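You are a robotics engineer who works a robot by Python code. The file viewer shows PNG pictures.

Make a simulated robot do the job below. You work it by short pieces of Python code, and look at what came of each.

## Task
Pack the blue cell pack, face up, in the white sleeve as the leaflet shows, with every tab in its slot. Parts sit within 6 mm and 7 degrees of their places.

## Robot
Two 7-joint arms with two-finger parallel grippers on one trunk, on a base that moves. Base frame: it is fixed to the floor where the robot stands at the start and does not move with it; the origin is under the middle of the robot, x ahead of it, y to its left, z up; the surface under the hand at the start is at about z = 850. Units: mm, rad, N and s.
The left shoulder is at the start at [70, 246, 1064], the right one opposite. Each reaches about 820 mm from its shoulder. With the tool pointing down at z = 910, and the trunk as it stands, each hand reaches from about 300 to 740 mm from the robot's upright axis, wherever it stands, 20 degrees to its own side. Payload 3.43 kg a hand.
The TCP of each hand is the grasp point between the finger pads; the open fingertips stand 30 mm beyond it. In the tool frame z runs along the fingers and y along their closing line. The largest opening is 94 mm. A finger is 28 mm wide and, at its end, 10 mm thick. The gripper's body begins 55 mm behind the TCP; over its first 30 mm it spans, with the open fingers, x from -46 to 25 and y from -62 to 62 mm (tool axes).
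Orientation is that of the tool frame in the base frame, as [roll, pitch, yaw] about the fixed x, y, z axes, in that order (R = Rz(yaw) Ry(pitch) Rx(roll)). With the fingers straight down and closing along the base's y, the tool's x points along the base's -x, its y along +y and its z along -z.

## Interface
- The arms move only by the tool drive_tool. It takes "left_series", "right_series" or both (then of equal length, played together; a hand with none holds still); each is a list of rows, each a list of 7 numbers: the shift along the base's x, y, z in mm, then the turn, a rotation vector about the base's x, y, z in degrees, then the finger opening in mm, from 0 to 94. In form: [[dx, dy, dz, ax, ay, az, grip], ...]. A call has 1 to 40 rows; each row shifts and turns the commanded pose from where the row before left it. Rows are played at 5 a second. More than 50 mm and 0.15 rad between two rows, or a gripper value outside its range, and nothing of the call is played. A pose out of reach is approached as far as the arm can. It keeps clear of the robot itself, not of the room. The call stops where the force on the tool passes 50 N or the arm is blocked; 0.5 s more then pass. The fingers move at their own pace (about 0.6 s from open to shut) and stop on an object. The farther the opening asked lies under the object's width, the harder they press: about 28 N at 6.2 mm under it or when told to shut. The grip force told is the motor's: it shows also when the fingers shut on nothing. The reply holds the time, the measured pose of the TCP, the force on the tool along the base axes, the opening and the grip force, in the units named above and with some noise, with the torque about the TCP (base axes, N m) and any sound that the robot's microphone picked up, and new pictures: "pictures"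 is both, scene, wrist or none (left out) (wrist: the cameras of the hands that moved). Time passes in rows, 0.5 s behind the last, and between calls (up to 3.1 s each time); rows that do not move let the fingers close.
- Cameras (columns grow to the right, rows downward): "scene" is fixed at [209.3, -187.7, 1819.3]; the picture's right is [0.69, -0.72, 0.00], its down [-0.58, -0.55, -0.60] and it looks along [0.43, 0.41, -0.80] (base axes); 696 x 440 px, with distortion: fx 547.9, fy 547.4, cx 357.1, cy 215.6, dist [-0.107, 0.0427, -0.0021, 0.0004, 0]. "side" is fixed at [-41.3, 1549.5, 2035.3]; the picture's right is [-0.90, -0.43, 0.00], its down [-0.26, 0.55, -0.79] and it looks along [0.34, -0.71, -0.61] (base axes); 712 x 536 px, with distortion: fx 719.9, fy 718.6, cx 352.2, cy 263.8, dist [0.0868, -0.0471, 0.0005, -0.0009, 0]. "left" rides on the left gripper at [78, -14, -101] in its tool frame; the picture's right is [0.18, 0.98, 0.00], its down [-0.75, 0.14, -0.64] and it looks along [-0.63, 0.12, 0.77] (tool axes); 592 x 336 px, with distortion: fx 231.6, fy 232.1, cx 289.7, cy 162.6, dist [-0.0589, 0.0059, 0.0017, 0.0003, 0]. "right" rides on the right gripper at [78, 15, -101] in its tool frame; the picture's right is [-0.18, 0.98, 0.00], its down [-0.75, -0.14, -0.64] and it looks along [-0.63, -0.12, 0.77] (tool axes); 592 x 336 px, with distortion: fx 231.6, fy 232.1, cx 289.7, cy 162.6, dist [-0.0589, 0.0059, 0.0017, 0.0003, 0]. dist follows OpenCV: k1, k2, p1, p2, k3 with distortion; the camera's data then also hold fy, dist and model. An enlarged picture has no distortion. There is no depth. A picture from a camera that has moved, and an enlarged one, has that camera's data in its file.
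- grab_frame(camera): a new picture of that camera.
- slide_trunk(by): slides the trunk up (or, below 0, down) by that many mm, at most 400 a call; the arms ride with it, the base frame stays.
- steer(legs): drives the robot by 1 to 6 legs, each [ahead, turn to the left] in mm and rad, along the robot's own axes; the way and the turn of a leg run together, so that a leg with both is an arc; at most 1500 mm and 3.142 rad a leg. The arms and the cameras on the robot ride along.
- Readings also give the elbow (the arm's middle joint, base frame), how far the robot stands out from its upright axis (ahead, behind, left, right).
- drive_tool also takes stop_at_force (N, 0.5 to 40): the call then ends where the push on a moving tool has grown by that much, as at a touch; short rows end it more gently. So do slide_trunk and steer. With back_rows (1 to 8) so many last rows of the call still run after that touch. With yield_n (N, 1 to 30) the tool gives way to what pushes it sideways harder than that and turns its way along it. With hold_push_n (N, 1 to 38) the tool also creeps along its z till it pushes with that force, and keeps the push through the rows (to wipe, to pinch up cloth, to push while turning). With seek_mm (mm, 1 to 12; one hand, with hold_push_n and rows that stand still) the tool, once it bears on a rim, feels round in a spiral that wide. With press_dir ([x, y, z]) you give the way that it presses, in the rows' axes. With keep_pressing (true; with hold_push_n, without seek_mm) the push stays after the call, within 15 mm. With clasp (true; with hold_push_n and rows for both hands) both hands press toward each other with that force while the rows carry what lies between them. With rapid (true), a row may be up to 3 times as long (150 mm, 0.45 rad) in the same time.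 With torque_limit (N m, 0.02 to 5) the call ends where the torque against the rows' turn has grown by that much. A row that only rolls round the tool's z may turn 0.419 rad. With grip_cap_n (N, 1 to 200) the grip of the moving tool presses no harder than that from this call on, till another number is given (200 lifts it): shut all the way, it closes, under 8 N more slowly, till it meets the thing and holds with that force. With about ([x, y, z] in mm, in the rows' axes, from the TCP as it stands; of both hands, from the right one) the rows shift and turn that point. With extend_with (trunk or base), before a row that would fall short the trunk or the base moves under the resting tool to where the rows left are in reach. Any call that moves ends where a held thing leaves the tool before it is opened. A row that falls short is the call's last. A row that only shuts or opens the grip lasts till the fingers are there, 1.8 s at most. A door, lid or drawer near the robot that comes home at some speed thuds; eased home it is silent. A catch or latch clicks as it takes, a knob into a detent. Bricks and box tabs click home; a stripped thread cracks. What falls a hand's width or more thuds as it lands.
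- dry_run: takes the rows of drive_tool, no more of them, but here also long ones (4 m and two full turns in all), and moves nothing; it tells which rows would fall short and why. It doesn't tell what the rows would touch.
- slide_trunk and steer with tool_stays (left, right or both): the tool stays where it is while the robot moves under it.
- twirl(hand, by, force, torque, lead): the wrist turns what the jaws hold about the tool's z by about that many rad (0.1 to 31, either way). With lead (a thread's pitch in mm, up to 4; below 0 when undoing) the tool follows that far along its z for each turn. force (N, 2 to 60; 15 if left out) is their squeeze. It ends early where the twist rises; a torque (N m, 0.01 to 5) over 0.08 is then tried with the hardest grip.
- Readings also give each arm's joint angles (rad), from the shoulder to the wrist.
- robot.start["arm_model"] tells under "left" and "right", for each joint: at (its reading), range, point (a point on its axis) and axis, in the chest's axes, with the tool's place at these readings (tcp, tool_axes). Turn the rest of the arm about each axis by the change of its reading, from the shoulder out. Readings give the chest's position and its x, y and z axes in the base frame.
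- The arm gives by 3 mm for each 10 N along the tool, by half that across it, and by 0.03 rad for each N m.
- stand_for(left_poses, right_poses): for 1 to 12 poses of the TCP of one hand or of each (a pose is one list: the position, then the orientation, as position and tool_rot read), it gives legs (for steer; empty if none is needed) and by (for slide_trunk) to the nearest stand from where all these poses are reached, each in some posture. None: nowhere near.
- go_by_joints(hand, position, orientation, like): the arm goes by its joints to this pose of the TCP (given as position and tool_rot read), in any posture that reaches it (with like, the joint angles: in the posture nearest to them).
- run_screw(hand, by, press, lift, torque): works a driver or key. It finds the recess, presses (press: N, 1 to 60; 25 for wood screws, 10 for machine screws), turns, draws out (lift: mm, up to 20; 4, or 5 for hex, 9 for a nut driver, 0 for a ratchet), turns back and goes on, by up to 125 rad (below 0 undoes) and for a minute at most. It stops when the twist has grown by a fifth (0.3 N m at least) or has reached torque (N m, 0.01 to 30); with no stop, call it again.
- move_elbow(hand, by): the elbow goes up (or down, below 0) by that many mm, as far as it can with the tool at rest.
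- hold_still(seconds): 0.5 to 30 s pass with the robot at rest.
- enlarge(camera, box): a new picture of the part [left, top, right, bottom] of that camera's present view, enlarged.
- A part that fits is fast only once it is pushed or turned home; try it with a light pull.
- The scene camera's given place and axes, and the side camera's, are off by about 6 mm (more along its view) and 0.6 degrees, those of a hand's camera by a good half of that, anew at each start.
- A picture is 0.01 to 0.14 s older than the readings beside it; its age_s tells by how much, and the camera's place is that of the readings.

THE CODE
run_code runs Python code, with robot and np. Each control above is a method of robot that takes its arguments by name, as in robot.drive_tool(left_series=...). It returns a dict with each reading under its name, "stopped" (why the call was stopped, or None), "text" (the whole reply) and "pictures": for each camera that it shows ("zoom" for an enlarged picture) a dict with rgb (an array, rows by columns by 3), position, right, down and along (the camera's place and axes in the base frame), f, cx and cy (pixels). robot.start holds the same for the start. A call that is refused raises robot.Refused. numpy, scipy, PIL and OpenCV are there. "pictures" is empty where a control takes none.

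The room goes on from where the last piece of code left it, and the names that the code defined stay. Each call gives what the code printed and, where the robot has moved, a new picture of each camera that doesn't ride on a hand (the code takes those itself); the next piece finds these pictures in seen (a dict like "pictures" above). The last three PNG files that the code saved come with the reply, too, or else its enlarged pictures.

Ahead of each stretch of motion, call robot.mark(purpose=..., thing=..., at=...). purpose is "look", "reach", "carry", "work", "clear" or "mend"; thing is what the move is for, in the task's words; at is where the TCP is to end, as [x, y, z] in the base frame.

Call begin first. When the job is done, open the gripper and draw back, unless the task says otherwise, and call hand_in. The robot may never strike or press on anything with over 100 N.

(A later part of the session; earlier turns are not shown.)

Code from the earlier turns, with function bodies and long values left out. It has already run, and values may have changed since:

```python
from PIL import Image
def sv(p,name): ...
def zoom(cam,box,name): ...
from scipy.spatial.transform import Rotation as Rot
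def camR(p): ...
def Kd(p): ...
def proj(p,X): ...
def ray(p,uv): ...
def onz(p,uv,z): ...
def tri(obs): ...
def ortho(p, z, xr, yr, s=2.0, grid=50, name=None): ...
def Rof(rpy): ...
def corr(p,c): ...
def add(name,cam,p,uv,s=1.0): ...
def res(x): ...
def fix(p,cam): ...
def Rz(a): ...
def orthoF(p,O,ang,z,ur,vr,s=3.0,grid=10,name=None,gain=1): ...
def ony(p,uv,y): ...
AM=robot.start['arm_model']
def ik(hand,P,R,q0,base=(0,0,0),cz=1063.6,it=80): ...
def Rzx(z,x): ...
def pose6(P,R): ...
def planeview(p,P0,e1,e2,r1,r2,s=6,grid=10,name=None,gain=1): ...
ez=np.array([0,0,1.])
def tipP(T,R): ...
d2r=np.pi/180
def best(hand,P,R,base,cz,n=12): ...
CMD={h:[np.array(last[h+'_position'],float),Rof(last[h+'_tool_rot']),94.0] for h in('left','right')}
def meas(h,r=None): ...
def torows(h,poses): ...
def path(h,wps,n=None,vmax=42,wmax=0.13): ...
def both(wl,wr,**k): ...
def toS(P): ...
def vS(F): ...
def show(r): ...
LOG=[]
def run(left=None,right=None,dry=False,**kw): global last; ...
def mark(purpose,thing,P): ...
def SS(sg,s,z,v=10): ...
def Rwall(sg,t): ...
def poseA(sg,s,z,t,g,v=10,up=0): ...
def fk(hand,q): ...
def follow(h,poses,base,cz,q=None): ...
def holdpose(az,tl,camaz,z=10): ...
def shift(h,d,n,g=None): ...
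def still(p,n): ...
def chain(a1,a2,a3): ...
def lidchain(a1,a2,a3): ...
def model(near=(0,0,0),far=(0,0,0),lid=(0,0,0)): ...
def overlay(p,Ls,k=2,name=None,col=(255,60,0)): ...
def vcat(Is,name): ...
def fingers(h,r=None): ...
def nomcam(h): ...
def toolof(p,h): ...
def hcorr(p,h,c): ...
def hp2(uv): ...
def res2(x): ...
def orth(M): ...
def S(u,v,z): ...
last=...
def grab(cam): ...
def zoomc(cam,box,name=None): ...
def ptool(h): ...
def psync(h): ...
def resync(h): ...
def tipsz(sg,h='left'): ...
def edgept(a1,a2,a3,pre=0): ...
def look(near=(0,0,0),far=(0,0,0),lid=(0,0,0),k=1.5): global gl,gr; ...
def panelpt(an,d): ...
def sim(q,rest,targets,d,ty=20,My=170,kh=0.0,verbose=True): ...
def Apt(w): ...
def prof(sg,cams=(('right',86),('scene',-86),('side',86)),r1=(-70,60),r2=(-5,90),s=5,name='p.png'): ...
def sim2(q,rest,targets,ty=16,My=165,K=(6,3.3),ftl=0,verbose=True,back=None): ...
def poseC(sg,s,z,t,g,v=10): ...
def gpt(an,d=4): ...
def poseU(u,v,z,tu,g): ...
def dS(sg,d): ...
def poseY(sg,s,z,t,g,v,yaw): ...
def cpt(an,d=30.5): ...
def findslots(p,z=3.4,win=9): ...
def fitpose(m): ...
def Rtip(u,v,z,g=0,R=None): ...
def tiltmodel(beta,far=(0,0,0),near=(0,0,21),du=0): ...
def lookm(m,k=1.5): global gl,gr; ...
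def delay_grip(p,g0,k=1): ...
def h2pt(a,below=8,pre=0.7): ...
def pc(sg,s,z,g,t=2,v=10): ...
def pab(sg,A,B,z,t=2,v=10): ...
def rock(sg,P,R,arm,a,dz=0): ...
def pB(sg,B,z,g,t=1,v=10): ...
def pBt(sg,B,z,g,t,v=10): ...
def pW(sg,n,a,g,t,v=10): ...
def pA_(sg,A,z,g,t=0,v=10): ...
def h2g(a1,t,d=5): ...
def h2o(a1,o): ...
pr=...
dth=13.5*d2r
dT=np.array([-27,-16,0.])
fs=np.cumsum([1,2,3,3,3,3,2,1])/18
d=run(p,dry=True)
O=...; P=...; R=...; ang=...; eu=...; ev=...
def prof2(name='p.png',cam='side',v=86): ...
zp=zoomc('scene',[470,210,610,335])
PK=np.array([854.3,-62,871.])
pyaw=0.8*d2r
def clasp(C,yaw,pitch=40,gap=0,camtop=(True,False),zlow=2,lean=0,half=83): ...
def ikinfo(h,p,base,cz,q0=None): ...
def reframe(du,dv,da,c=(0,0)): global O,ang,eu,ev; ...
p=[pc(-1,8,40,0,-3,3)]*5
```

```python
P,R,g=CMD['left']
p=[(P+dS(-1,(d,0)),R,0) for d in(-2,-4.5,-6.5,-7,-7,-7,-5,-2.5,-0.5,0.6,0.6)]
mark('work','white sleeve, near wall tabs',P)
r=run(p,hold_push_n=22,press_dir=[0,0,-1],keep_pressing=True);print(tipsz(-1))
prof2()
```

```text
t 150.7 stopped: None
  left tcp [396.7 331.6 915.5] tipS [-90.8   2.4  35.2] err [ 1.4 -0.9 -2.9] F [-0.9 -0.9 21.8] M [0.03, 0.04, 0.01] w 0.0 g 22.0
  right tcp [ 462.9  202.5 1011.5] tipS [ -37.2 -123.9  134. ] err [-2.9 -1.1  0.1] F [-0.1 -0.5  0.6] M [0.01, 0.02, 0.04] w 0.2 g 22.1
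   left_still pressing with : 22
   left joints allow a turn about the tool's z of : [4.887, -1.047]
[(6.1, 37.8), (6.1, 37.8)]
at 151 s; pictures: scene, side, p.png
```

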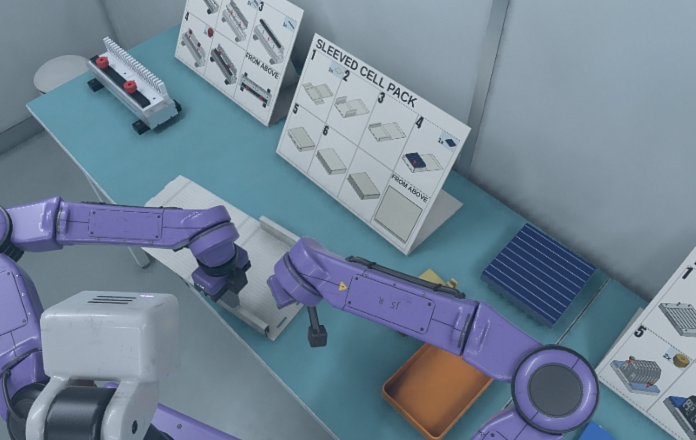

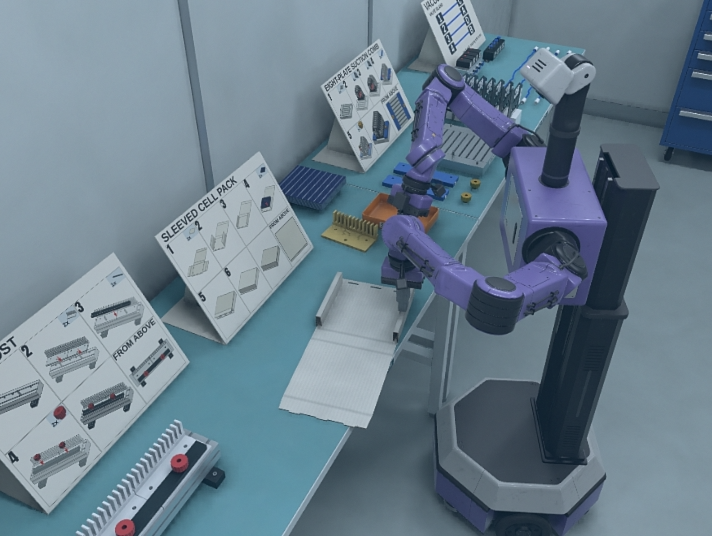

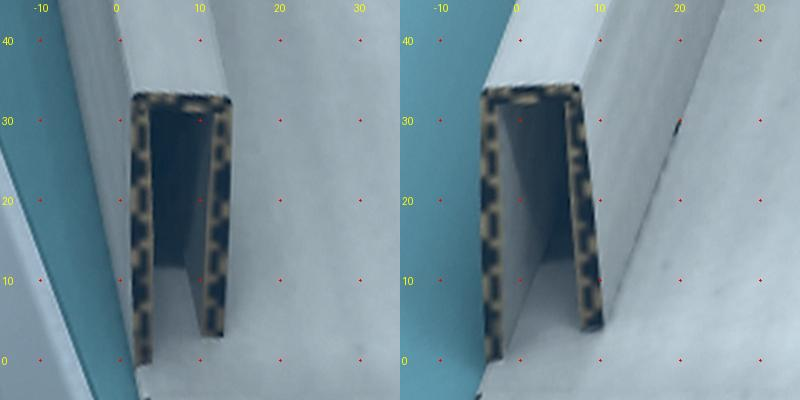

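```python
P,R,g=CMD['left']
p=[(P+ez*d,R,0) for d in(5,12,24)]
CMD['left']=list(p[-1])
Rn=Rz(-35*d2r)@R
p+=path('left',[(P+ez*70+eu*12,Rz(-12*d2r)@R,0),(P+ez*120+eu*60,Rot.from_rotvec(-ev*0.2).as_matrix()@Rn,0)],vmax=30)
CMD['left']=[P,R,g]
mark('clear','white sleeve, near side wall',p[-1][0]-ez*10)
r=run(p);psync('left')
prof2()
```

```text
t 153.4 stopped: None
  left tcp [ 455.4  340.4 1026.6] tipS [-25.6   3.2 146.7] err [  1.4  -1.  -11.4] F [-0.4 -0.4 -0.8] M [0.01, -0.02, 0.01] w 0.0 g 22.1
  right tcp [ 463.9  203.2 1010.6] tipS [ -36.1 -123.4  133.1] err [-1.8 -0.5 -0.8] F [-0.  -0.9 -0.6] M [-0.01, 0.0, 0.0] w 0.2 g 21.9
   left joints allow a turn about the tool's z of : [4.189, -1.745]
at 153 s; pictures: scene, side, p.png
```

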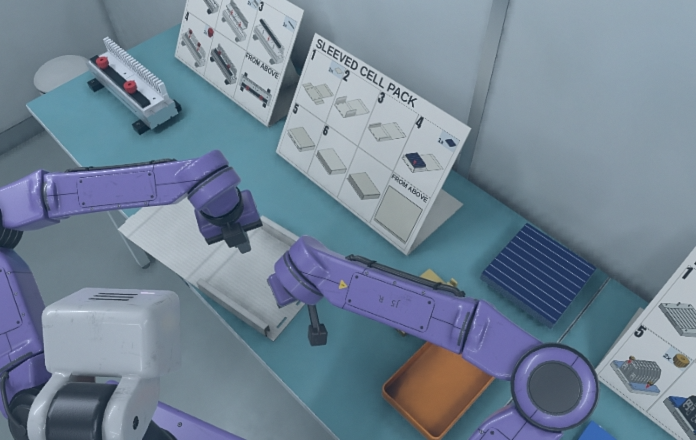

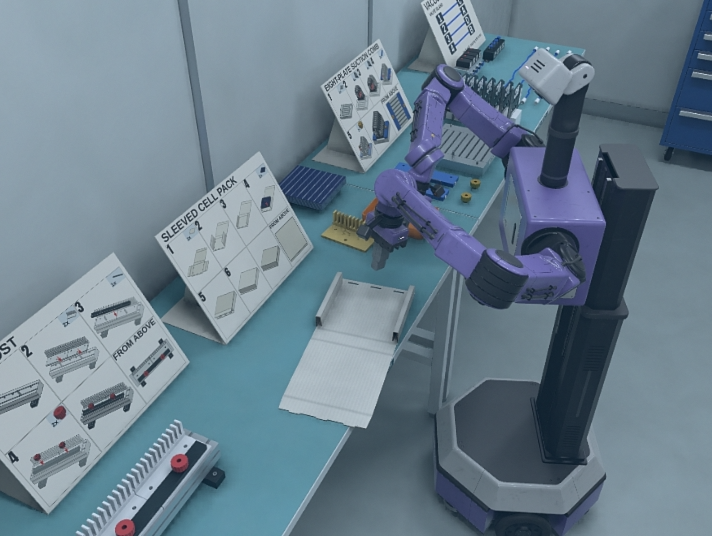

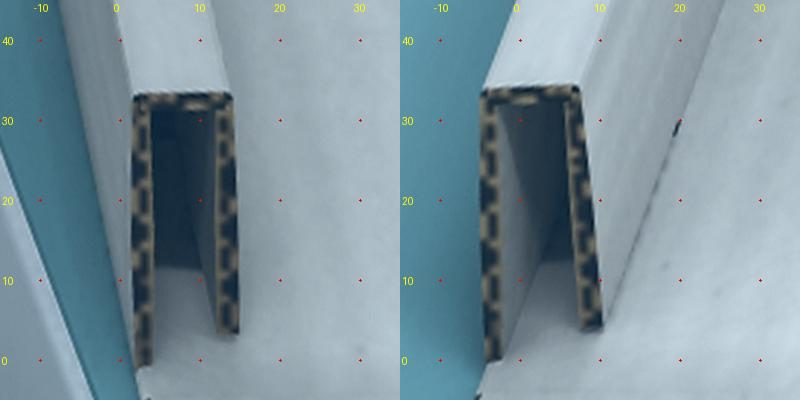

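```python
a=clasp(PK+[-15,0,50],pyaw,40,gap=16)
mark('reach','blue cell pack',a[1][0])
r=robot.steer(legs=[[0,-0.45]]);last=r;print(r['stopped'],r['robot x, y, heading'])
for h in CMD:
    CMD[h][1]=meas(h)[1];psync(h)
b=clasp(PK+[-110,0,95],pyaw,38,gap=20)
pl,pr=both([b[0],a[0]],[b[1],a[1]]);print(len(pl))
d=run(pl,pr,dry=True)
if 'every row' in d['text']:
    r=run(pl,pr)
    def packmodel(C,yaw):
        f=Rz(yaw);c=[np.array(C)+f@np.array([a,b,0]) for a,b in((-83,-83),(83,-83),(83,83),(-83,83),(-83,-83))]
        return [c,[x+ez*22 for x in c]]+[[x,x+ez*22] for x in c[:4]]
    lookm(packmodel(PK,pyaw),2);print(r['left_elbow'],r['right_elbow'],r['right_joint angles'])
```

```text
None [101.8, 22.8, -0.069]
13
every row is in reach
t 158.5 stopped: None
  left tcp [829.7  46.  954.5] tipS [ 315.4 -347.1   81.2] err [ 1.5 -1.1 -0.5] F [-0.8 -0.1  0.1] M [0.03, -0.01, 0.0] w 0.0 g 22.0
  right tcp [ 830.6 -172.   954. ] tipS [ 283.7 -562.7   80.6] err [-0.6 -0.8 -1. ] F [0.4 0.7 0.4] M [-0.03, 0.0, 0.05] w 0.2 g 22.1
   left joints allow a turn about the tool's z of : [3.84, -2.967]
   right joints allow a turn about the tool's z of : [6.283, -0.349]
[467.6, 277.5, 1146.3] [421.4, -337.7, 1133.6] [1.862, 0.407, 1.18, 1.148, 1.176, 1.044, -2.637]
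at 159 s; pictures: scene, side, h.png
```

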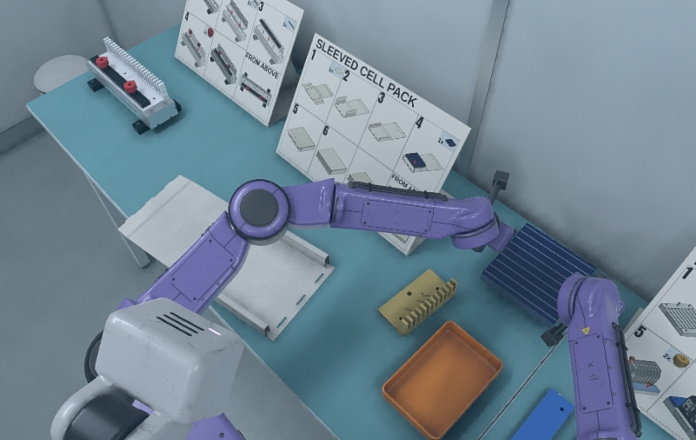

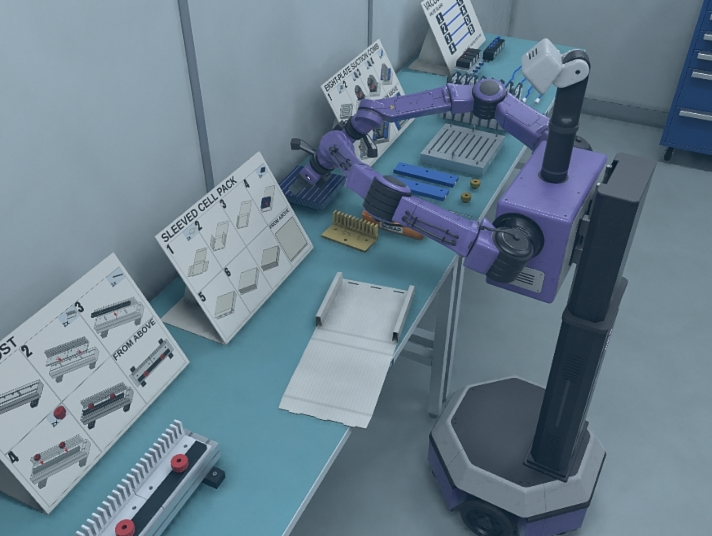

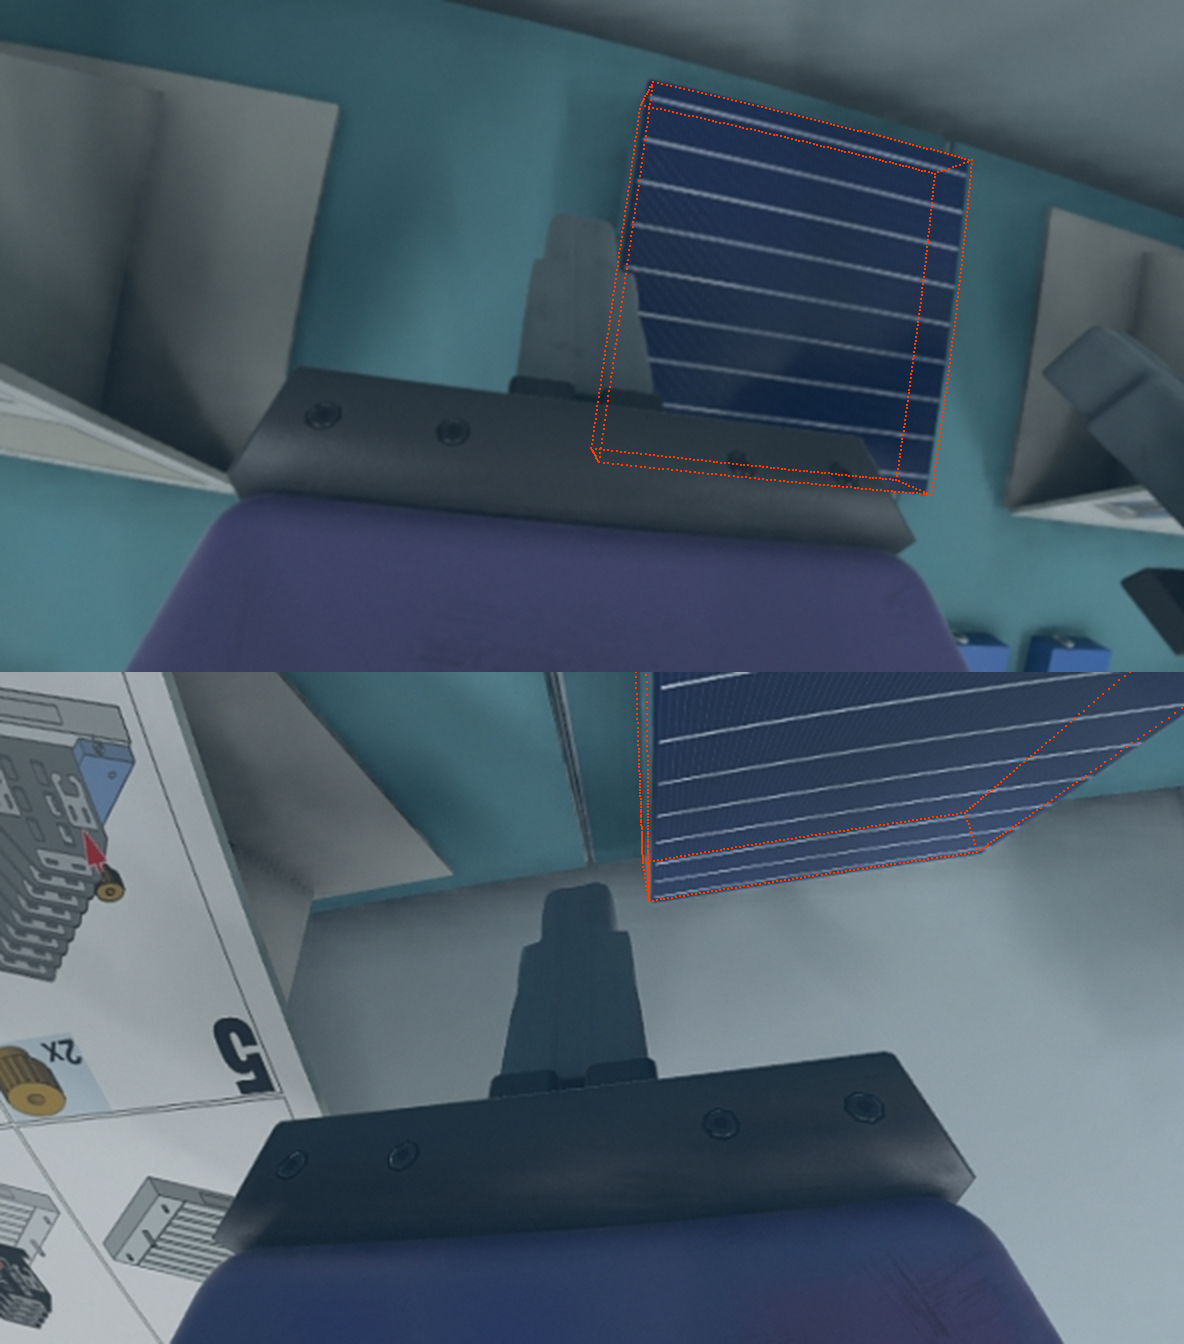

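```python
for h in CMD: psync(h)
a=clasp(PK,pyaw,40,gap=4,zlow=3);b=clasp(PK+[-4,0,20],pyaw,40,gap=10,zlow=3)
pl,pr=both([b[0],a[0]],[b[1],a[1]],vmax=14)
d=run(pl,pr,dry=True)
def inpack(C,yaw):
    for h in('left','right'):
        P,R=ptool(h);cs=[P+R@np.array([k*14,0,30]) for k in(-1,1)];c=min(cs,key=lambda x:x[2])
        print(h,'low corner in pack frame',(c-C)@Rz(yaw),'rot err',Rot.from_matrix(meas(h)[1]@CMD[h][1].T).as_rotvec()/d2r,'F',last[h+'_ft_force'])
if 'every row' in d['text']:
    mark('reach','blue cell pack',a[1][0])
    r=run(pl,pr);inpack(PK,pyaw);lookm(packmodel(PK,pyaw),1.5)
```

```text
every row is in reach
t 160.3 stopped: None
  left tcp [843.4  34.6 904.4] tipS [ 327.2 -360.4   31.1] err [ 0.2 -0.3 -1.6] F [-0.2 -0.3  0.7] M [0.03, -0.01, 0.0] w 0.0 g 22.1
  right tcp [ 846.  -158.6  906. ] tipS [ 301.  -551.9   32.7] err [0.2 0.5 0. ] F [0.  0.9 0. ] M [0.05, -0.03, 0.01] w 0.2 g 21.9
   left joints allow a turn about the tool's z of : [3.84, -2.793]
   right joints allow a turn about the tool's z of : [6.109, -0.349]
left low corner in pack frame [-1.8 96.1  2.7] rot err [-0.1  0.1  0.1] F [-0.2, -0.3, 0.7]
right low corner in pack frame [  0.3 -96.6   3. ] rot err [ 0.   0.2 -0.2] F [-0.1, 0.9, 0.0]
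at 160 s; pictures: scene, side, h.png
```

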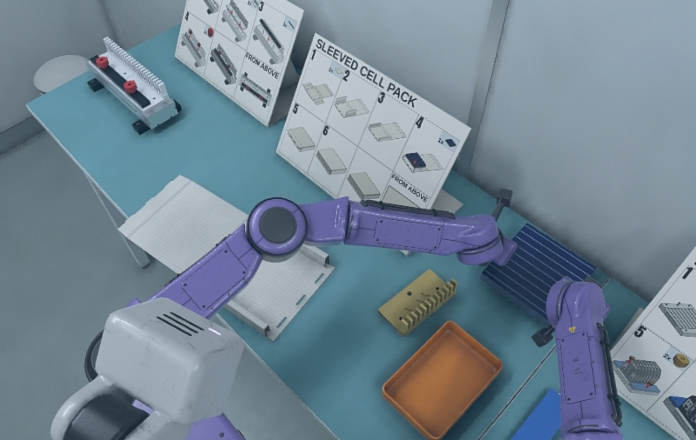

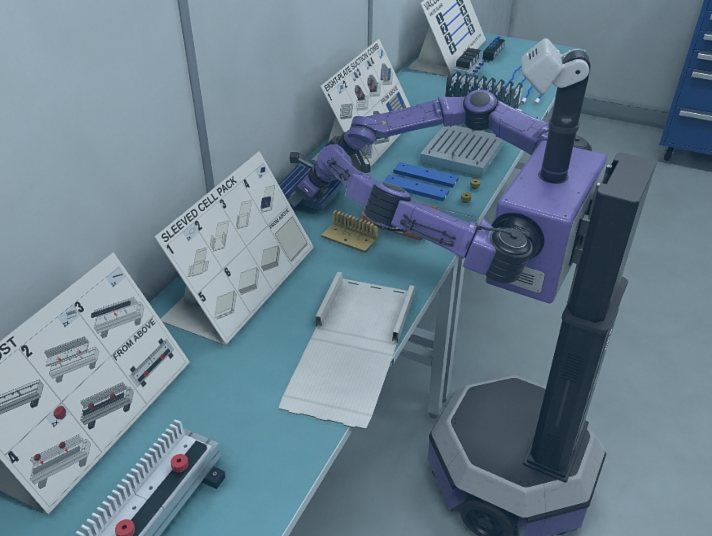

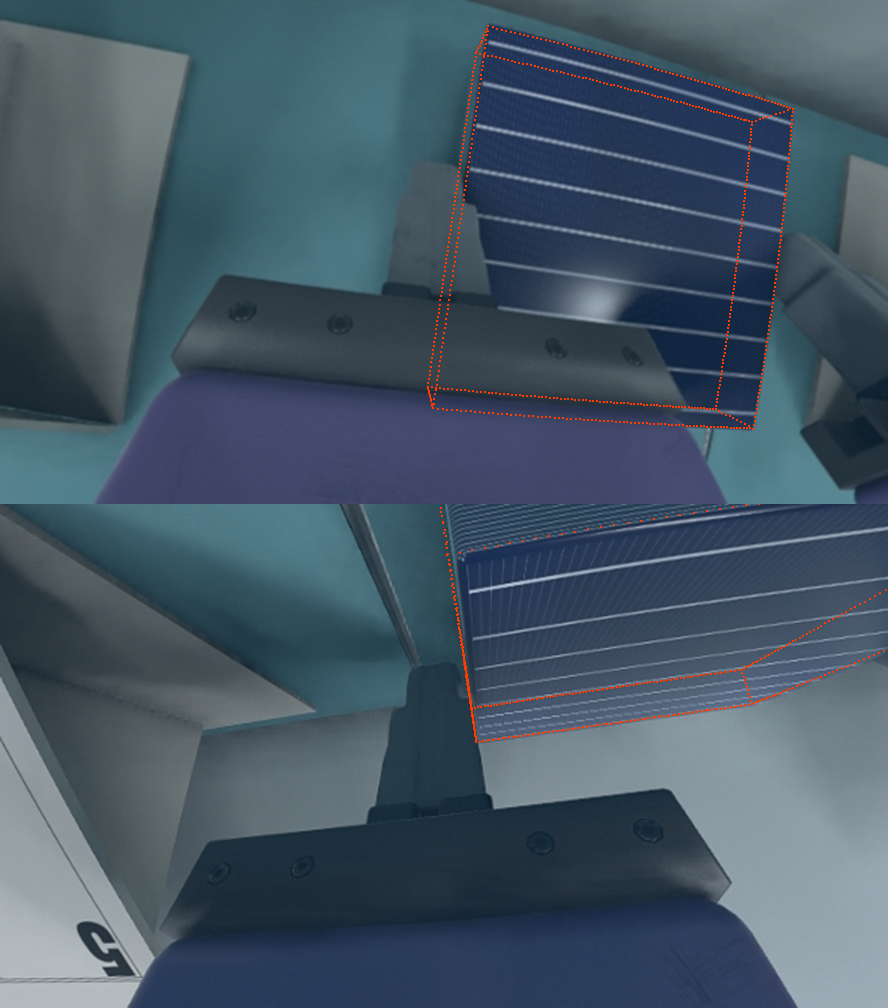

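```python
mark('reach','blue cell pack',CMD['right'][0]+[0,4,0])
pl=shift('left',[0.5,-2,0],1);pr=shift('right',[-1,2,0],1)
r=run(pl+still(pl[-1],6),pr+still(pr[-1],6),clasp=True,hold_push_n=24);inpack(PK,pyaw);lookm(packmodel(PK,pyaw),1.5)
```

```text
t 161.8 stopped: None
  left tcp [846.2  29.9 904.7] tipS [ 329.3 -365.1   31.4] err [ 2.  -3.3 -1.3] F [ 2.9 23.6  0.5] M [0.22, 0.01, -0.19] w 0.0 g 21.5
  right tcp [ 847.3 -154.1  906.3] tipS [ 302.9 -548.2   33. ] err [2.8 2.6 0.3] F [ -2.3 -21.9   0.1] M [-0.25, 0.08, -0.04] w 0.2 g 22.1
   left_mean force : [-1.97, 22.3, 0.61]
   right_mean force : [0.85, -20.77, 0.12]
   left joints allow a turn about the tool's z of : [3.84, -2.793]
   right joints allow a turn about the tool's z of : [6.109, -0.349]
left low corner in pack frame [-0.2 92.   3. ] rot err [0.6 0.1 0.5] F [-0.6, 23.8, 0.5]
right low corner in pack frame [  1.6 -92.4   2.1] rot err [-0.8  0.1 -1. ] F [1.0, -22.0, 0.1]
at 162 s; pictures: scene, side, h.png
```

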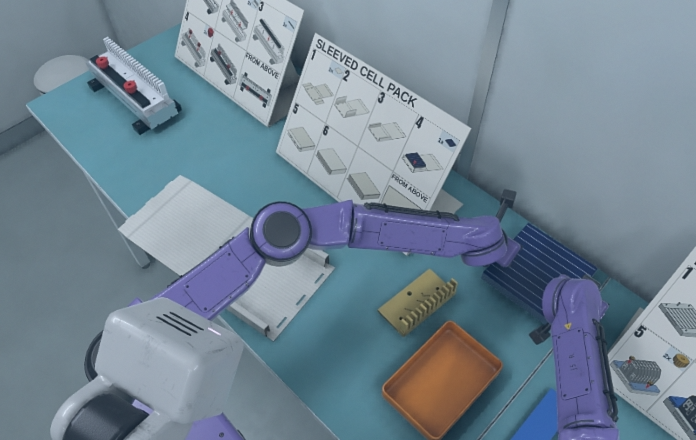

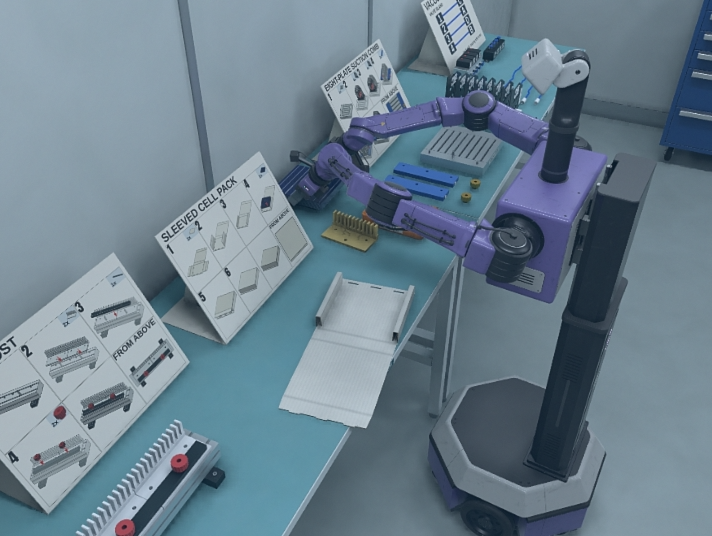

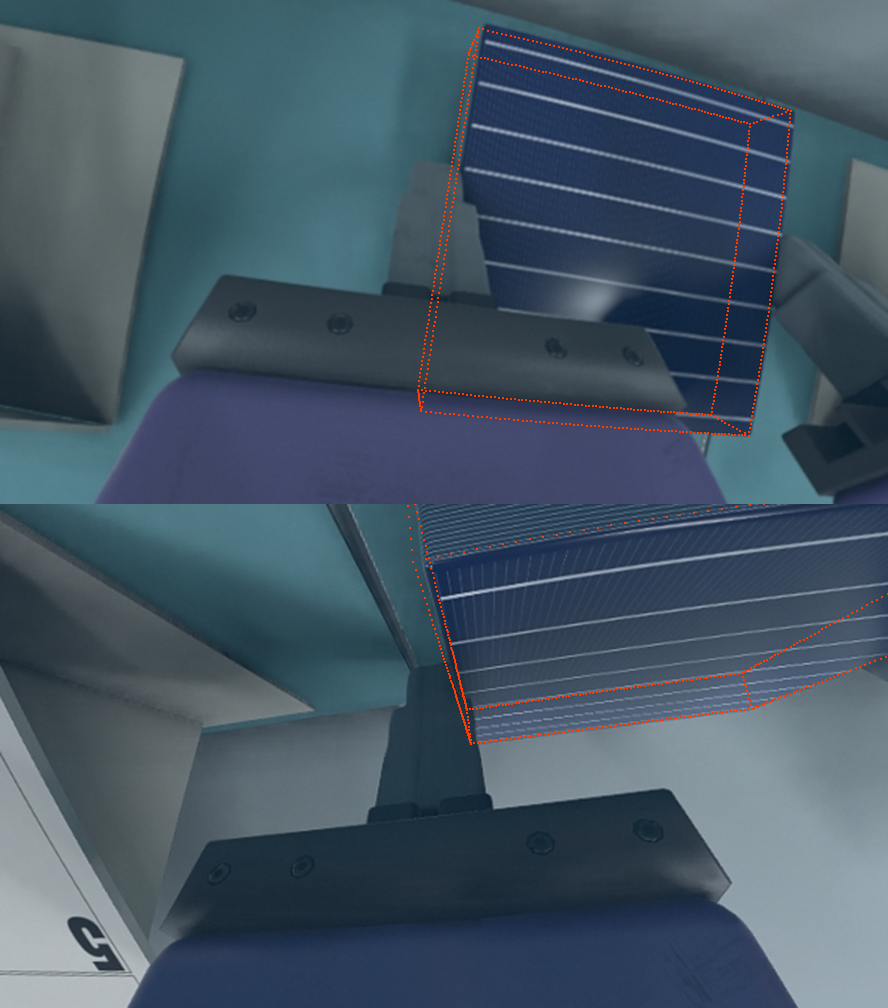

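```python
lookm(packmodel(PK,pyaw))
sc=grab('scene');sd=grab('side')
overlay(sc,packmodel(PK,pyaw)+model((90,90,90),(90,90,90)),2,'a.png');overlay(sd,packmodel(PK,pyaw)+model((90,90,90),(90,90,90)),2,'b.png')
print(PK,pyaw,CMD)
```

```text
[854.3 -62.  871. ] 0.013962634015954637 {'left': [array([844.3,  29.5, 906. ]), array([[ 0.8,  0. ,  0.6],
       [ 0. , -1. ,  0. ],
       [ 0.6, -0. , -0.8]]), 0.0], 'right': [array([ 848.6, -153.9,  905.1]), array([[-0.8, -0. ,  0.6],
       [-0. ,  1. ,  0. ],
       [-0.6,  0. , -0.8]]), 0.0]}
at 162 s; pictures: h.png, a.png, b.png
```

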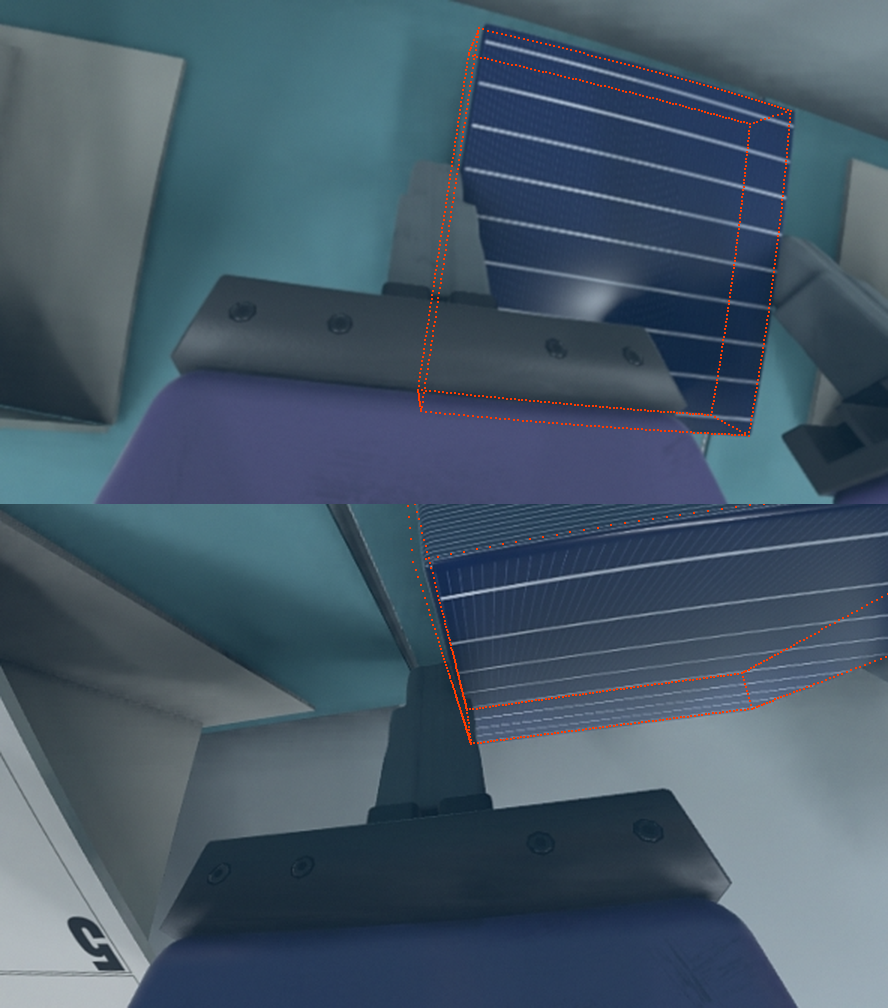

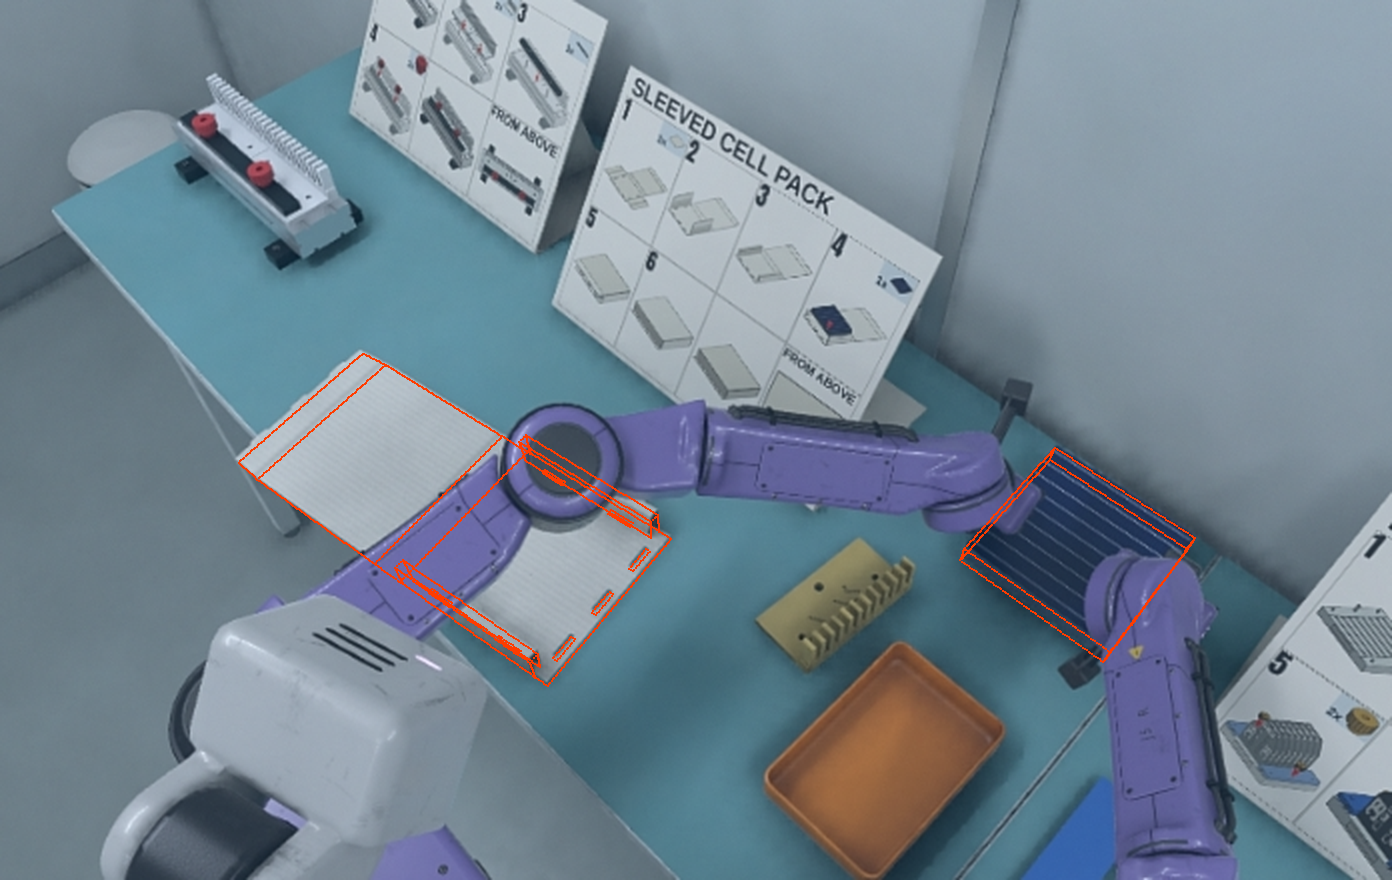

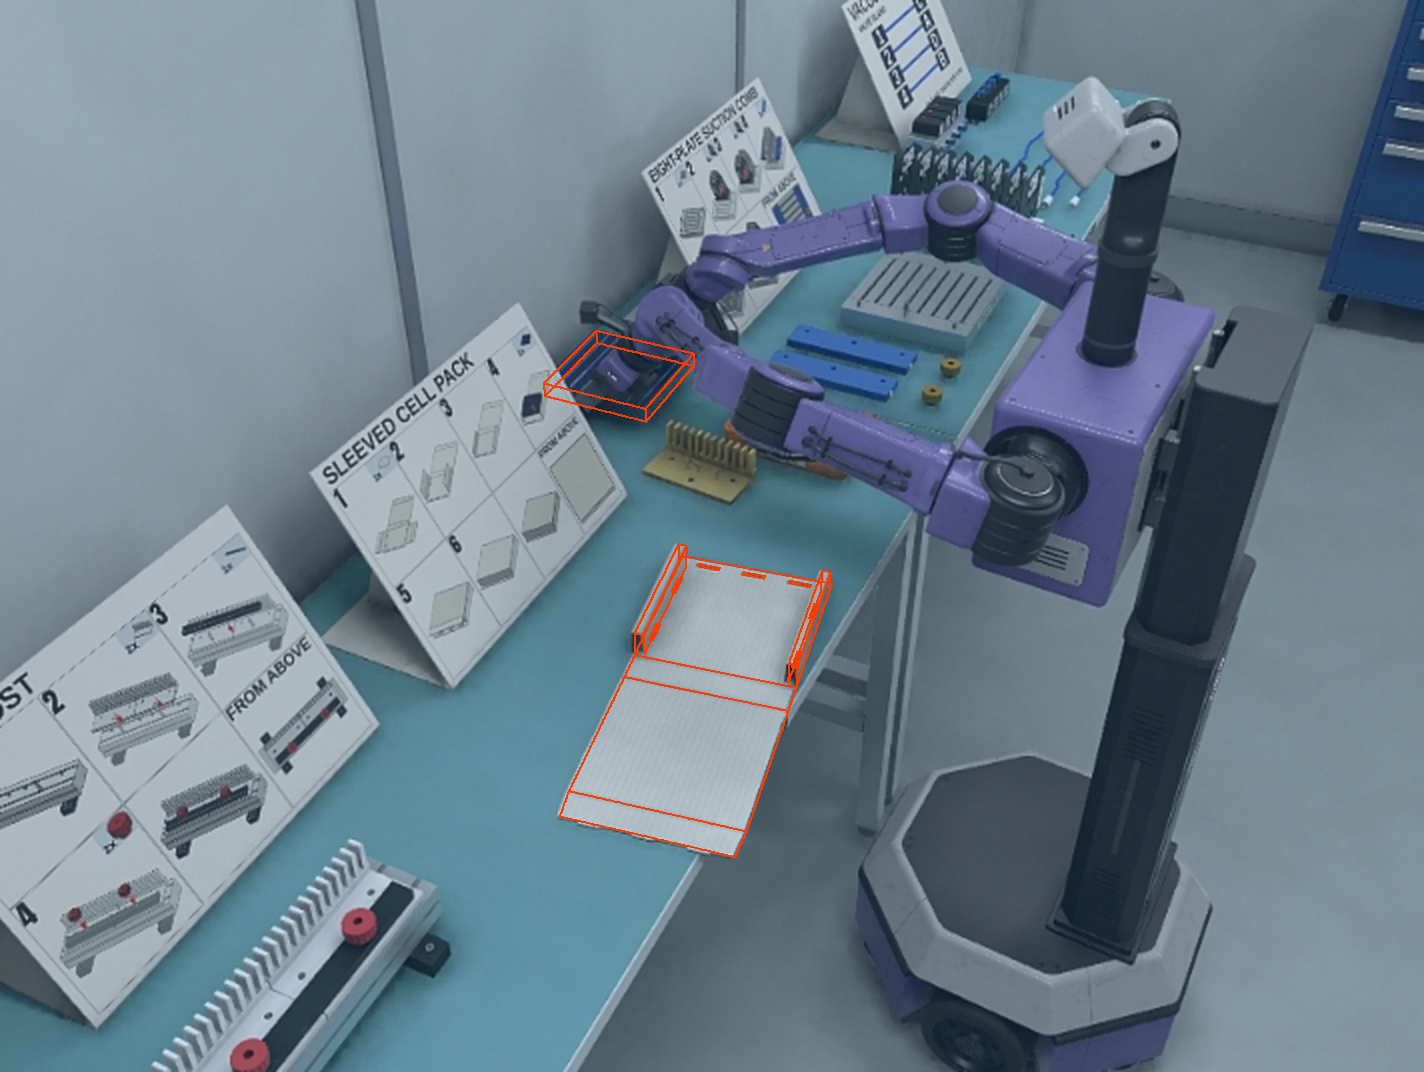

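```python
def carry(rows,C,F=24,dry=False,**kw):
    # rows: [dx,dy,dz,ax,ay,az] for pack middle C
    global last
    rr=[[float(a) for a in r]+[0.0] for r in rows]
    ab=[float(a) for a in (np.array(C)-meas('right')[0])]
    if dry:
        r=robot.dry_run(left_series=rr,right_series=rr,about=ab);print(r['text']);return r
    r=robot.drive_tool(left_series=rr,right_series=rr,about=ab,clasp=True,hold_push_n=F,**kw);last=r;LOG.append((rr,kw,r['text']))
    show(r)
    Rt=np.eye(3)
    for x in rows: Rt=Rot.from_rotvec(np.array(x[3:6])*d2r).as_matrix()@Rt
    for h in('left','right'):
        CMD[h][1]=Rt@CMD[h][1];psync(h)
    return r
gl0,gr0=gl,gr
T0={h:ptool(h) for h in('left','right')}
mark('carry','blue cell pack',meas('right')[0]+[0,0,25])
rows=[[0,0,z,0,0,0] for z in(1.5,3,5,6,5,3,1.5,0,0,0)]
r=carry(rows,PK+[0,0,11])
lookm(packmodel(PK+[0,0,25],pyaw))
for h in('left','right'): print(h,ptool(h)[0]-T0[h][0],Rot.from_matrix(ptool(h)[1]@T0[h][1].T).as_rotvec()/d2r)
```

```text
t 164.0 stopped: None
  left tcp [848.   29.6 923.6] tipS [ 330.9 -365.7   50.2] err [ 3.6 -0.4 17.6] F [ 1.9 23.6 -6.9] M [0.32, -0.1, -0.2] w 0.0 g 21.3
  right tcp [ 848.9 -155.8  926.7] tipS [ 304.  -550.1   53.2] err [-0.  -1.9 21.6] F [ -1.2 -24.   -5.8] M [-0.35, 0.17, -0.09] w 0.2 g 22.0
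   left_mean force : [-1.61, 23.69, -5.46]
   right_mean force : [1.69, -23.69, -5.71]
   left joints allow a turn about the tool's z of : [3.665, -2.793]
   right joints allow a turn about the tool's z of : [6.109, -0.349]
left [ 4.3  0.2 19.8] [-0.   0.3  0. ]
right [ 2.1 -1.1 21.5] [-0.1  0.4 -0.2]
at 164 s; pictures: scene, side, h.png
```

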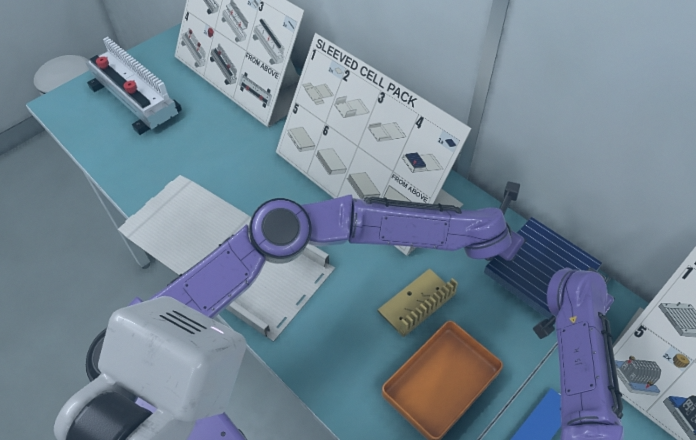

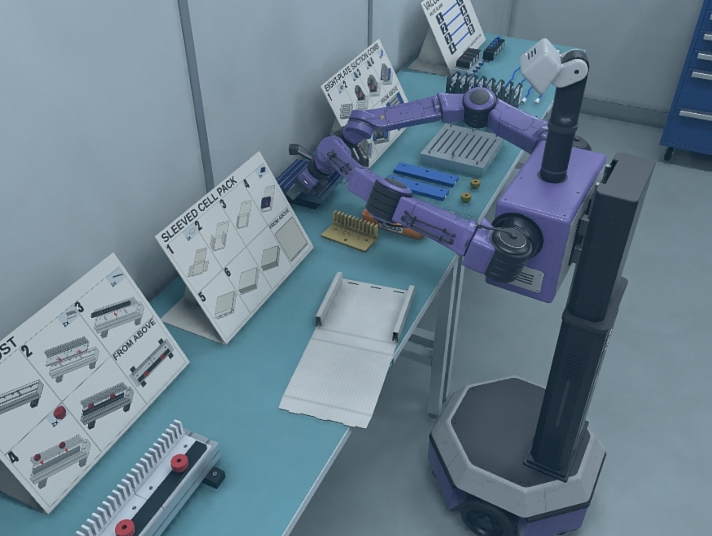

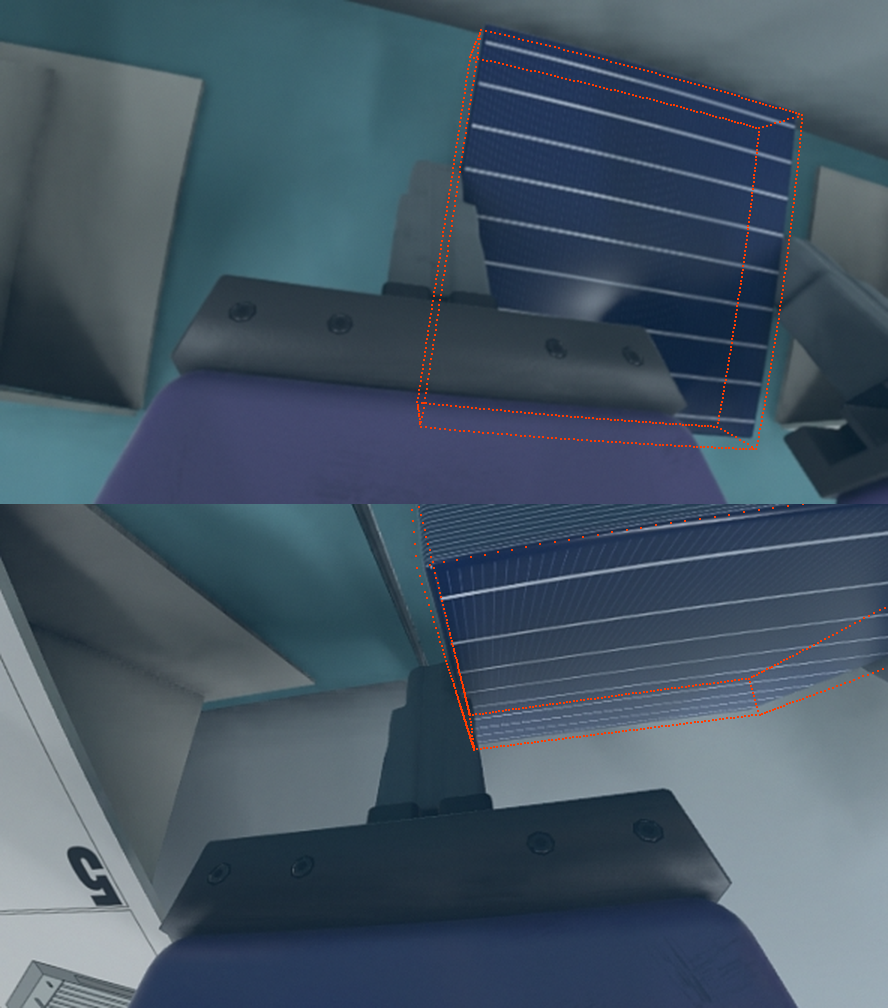

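```python
print(np.array(AM['left']['range']),np.array(AM['right']['range']))
p,r_,pts,axs=fk('left',np.array(last['left_joint angles']));print(np.round(pts),p)
def flappose(a1,a2,a3,g=0,dc=27,ut=-78,k=1,tilt=0,dn=0):
    c=lidchain(a1,a2,a3);A=(a1+a2+a3)*d2r;d=ev*np.cos(A)+ez*np.sin(A);n=-ev*np.sin(A)+ez*np.cos(A)
    z=eu*np.cos(tilt*d2r)+d*np.sin(tilt*d2r);R=Rzx(z,k*d)
    return (tipP(S(ut,*c[2])+d*dc+n*dn,R),R,g)
seq=[(0,0,0),(20,20,5),(45,28,10),(70,30,20),(88,35,40),(88,50,70),(88,60,100),(88,65,135),(88,72,90)]
def evalbase(base,cz=1064,tilt=0,verbose=False):
    res=[]
    for k in(1,-1):
        best=None
        for j7 in(-2.8,-1,1,2.8):
            q=np.array(last['left_joint angles']);q[6]=j7;q[3]=1.5;ms=[];es=[];qs=[]
            for a in seq:
                P,R,g=flappose(*a,k=k,tilt=tilt);q,e,m,el=ik('left',P,R,q,base,cz,60);ms.append(m);es.append(e);qs.append((q.copy(),el))
            sc_=min(ms)-max(es)/20
            if best is None or sc_>best[0]: best=(sc_,k,ms,es,qs)
        res.append(best)
    b=max(res,key=lambda x:x[0])
    if verbose:
        for a,m,e,(q,el) in zip(seq,b[2],b[3],b[4]): print(a,np.round(q,2).tolist(),round(m,2),round(e),np.round(el))
    return round(b[0],2),b[1]
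import time;t=time.time()
for bx,by in((100,23),(0,30),(-60,34),(-120,38),(-180,42)):
    for th in(0.2,0.4,0.6):
        base=(bx,by,th);pl_,pr_=clasp(S(0,0,3.4),ang)
        m=[ik(h,p[0],p[1],last[h+'_joint angles'],base,1064,80)[1:3] for h,p in(('left',pl_),('right',pr_))]
        print(base,evalbase(base),np.round(m,2).tolist())
print(time.time()-t)
```

```text
[[-1.2  3. ]
 [-0.4  2.6]
 [-2.6  2.6]
 [ 0.   2.5]
 [-2.9  2.9]
 [-2.9  2.9]
 [-3.   3. ]] [[-1.2  3. ]
 [-0.4  2.6]
 [-2.6  2.6]
 [ 0.   2.5]
 [-2.9  2.9]
 [-2.9  2.9]
 [-3.   3. ]]
[[ 70. 177.   0.]
 [ 70. 246.   0.]
 [154. 255.  20.]
 [356. 249.  55.]
 [454. 197.  49.]
 [620.  47.   8.]
 [655.  51. -34.]] [ 741.    59.3 -138.1]
(100, 23, 0.2) (np.float64(-24.1), -1) [[0.0, 0.03], [0.0, 0.23]]
(100, 23, 0.4) (np.float64(-22.07), -1) [[0.0, 0.2], [0.0, 0.42]]
(100, 23, 0.6) (np.float64(-13.03), -1) [[0.0, 0.38], [0.0, 0.48]]
(0, 30, 0.2) (np.float64(-13.54), 1) [[0.0, 0.35], [0.0, 0.32]]
(0, 30, 0.4) (np.float64(-3.81), 1) [[0.0, 0.54], [0.0, 0.55]]
(0, 30, 0.6) (np.float64(-14.0), -1) [[0.0, 0.76], [0.0, 0.58]]
(-60, 34, 0.2) (np.float64(-2.74), 1) [[0.0, 0.57], [0.0, 0.33]]
(-60, 34, 0.4) (np.float64(-18.69), -1) [[0.0, 0.79], [0.0, 0.59]]
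(-60, 34, 0.6) (np.float64(0.3), 1) [[0.0, 0.83], [0.0, 0.69]]
(-120, 38, 0.2) (np.float64(0.14), 1) [[0.0, 0.82], [0.0, 0.31]]
(-120, 38, 0.4) (np.float64(0.14), 1) [[0.0, 0.97], [0.0, 0.61]]
(-120, 38, 0.6) (np.float64(0.42), 1) [[0.0, 0.62], [0.0, 0.83]]
(-180, 42, 0.2) (np.float64(-18.9), -1) [[0.0, 1.11], [0.0, 0.22]]
(-180, 42, 0.4) (np.float64(0.15), 1) [[0.0, 0.76], [0.0, 0.59]]
(-180, 42, 0.6) (np.float64(0.46), 1) [[0.0, 0.3], [0.0, 0.91]]
11.450905799865723
at 164 s; pictures: none, as the robot has not moved
```

```python
def dens(seq,n=3):
    s=np.array(seq,float);t=np.linspace(0,len(s)-1,(len(s)-1)*n+1)
    return [tuple(np.interp(a,np.arange(len(s)),s[:,i]) for i in range(3)) for a in t]
seq0=list(seq);seq=dens(seq0,2)
def evalbase(base,cz=1064,tilt=0,verbose=False):
    res=[]
    for k in(1,-1):
        for q0 in([0.5,0.8,0,1.3,0,0.5,-2.5],[0.5,0.8,0,1.3,0,0.5,0],[0.5,0.8,0,1.3,1.3,0.8,-2.5],[0.8,0.5,0.6,1.3,1.1,1.1,-2.5],[0.8,0.5,0.6,1.3,-1.1,1.1,-2.5]):
            q=np.array(q0,float);ms=[];es=[];qs=[]
            for a in seq:
                P,R,g=flappose(*a,k=k,tilt=tilt);q,e,m,el=ik('left',P,R,q,base,cz,50);ms.append(m);es.append(e);qs.append((q.copy(),el))
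                if e>20: break
            res.append((min(ms)-max(es)/20,k,ms,es,qs))
    b=max(res,key=lambda x:x[0])
    if verbose:
        for a,m,e,(q,el) in zip(seq,b[2],b[3],b[4]): print(np.round(a),np.round(q,2).tolist(),round(m,2),round(e),np.round(el))
    return [round(float(x[0]),2) for x in res]
for base in((-80,20,0.6),(-120,0,0.6),(-120,38,0.6),(-120,38,0.75),(-150,40,0.65),(-110,-30,0.7)):
    print(base,evalbase(base))
evalbase((-120,38,0.6),verbose=True)
circ=lambda c,r:[np.array([c[0]+r*np.cos(a),c[1]+r*np.sin(a),0]) for a in np.linspace(0,2*np.pi,40)]
overlay(grab('side'),[circ((102,23),290),circ((-130,38),290)],2,'b.png')
```

```text
(-80, 20, 0.6) [-1.67, -1.67, -1.67, -1.67, -1.67, -6.93, -6.47, -6.93, -7.2, -6.93]
(-120, 0, 0.6) [-10.75, -10.75, -10.75, -10.75, -10.75, -8.25, -5.76, -8.25, -6.58, -8.25]
(-120, 38, 0.6) [-2.42, -2.42, -2.42, -2.42, -2.42, -7.58, -8.35, -7.58, -4.04, -7.58]
(-120, 38, 0.75) [-3.23, -3.23, -3.23, -3.23, -3.23, -4.62, -2.6, -3.35, -3.35, -10.35]
(-150, 40, 0.65) [-2.93, -2.93, -2.93, -2.93, -2.93, -9.2, -1.79, -9.2, -3.65, -9.2]
(-110, -30, 0.7) [-10.2, -10.2, -10.2, -10.2, -10.2, -4.56, -4.96, -7.36, -7.36, -10.3]
[0. 0. 0.] [1.65, 0.73, 0.76, 1.29, -1.51, 0.82, -1.75] 1.13 0 [-112.  557. 1060.]
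[10. 10.  2.] [1.85, 0.82, 0.76, 1.49, -1.36, 0.66, -2.21] 0.79 0 [-141.  563. 1103.]
[20. 20.  5.] [2.27, 0.57, 0.35, 1.67, -1.08, 0.82, -2.58] 0.42 0 [-113.  520. 1204.]
[32. 24.  8.] [2.51, 0.05, 0.02, 1.8, -0.89, 1.08, -2.65] 0.35 0 [ -49.  402. 1281.]
[45. 28. 10.] [2.66, -0.22, 0.01, 1.9, -0.71, 1.09, -2.86] 0.14 0 [ -36.  317. 1301.]
[58. 29. 15.] [2.78, -0.4, 0.06, 1.96, -0.55, 1.07, -3.0] 0.0 48 [ -36.  255. 1302.]
at 164 s; pictures: b.png
```

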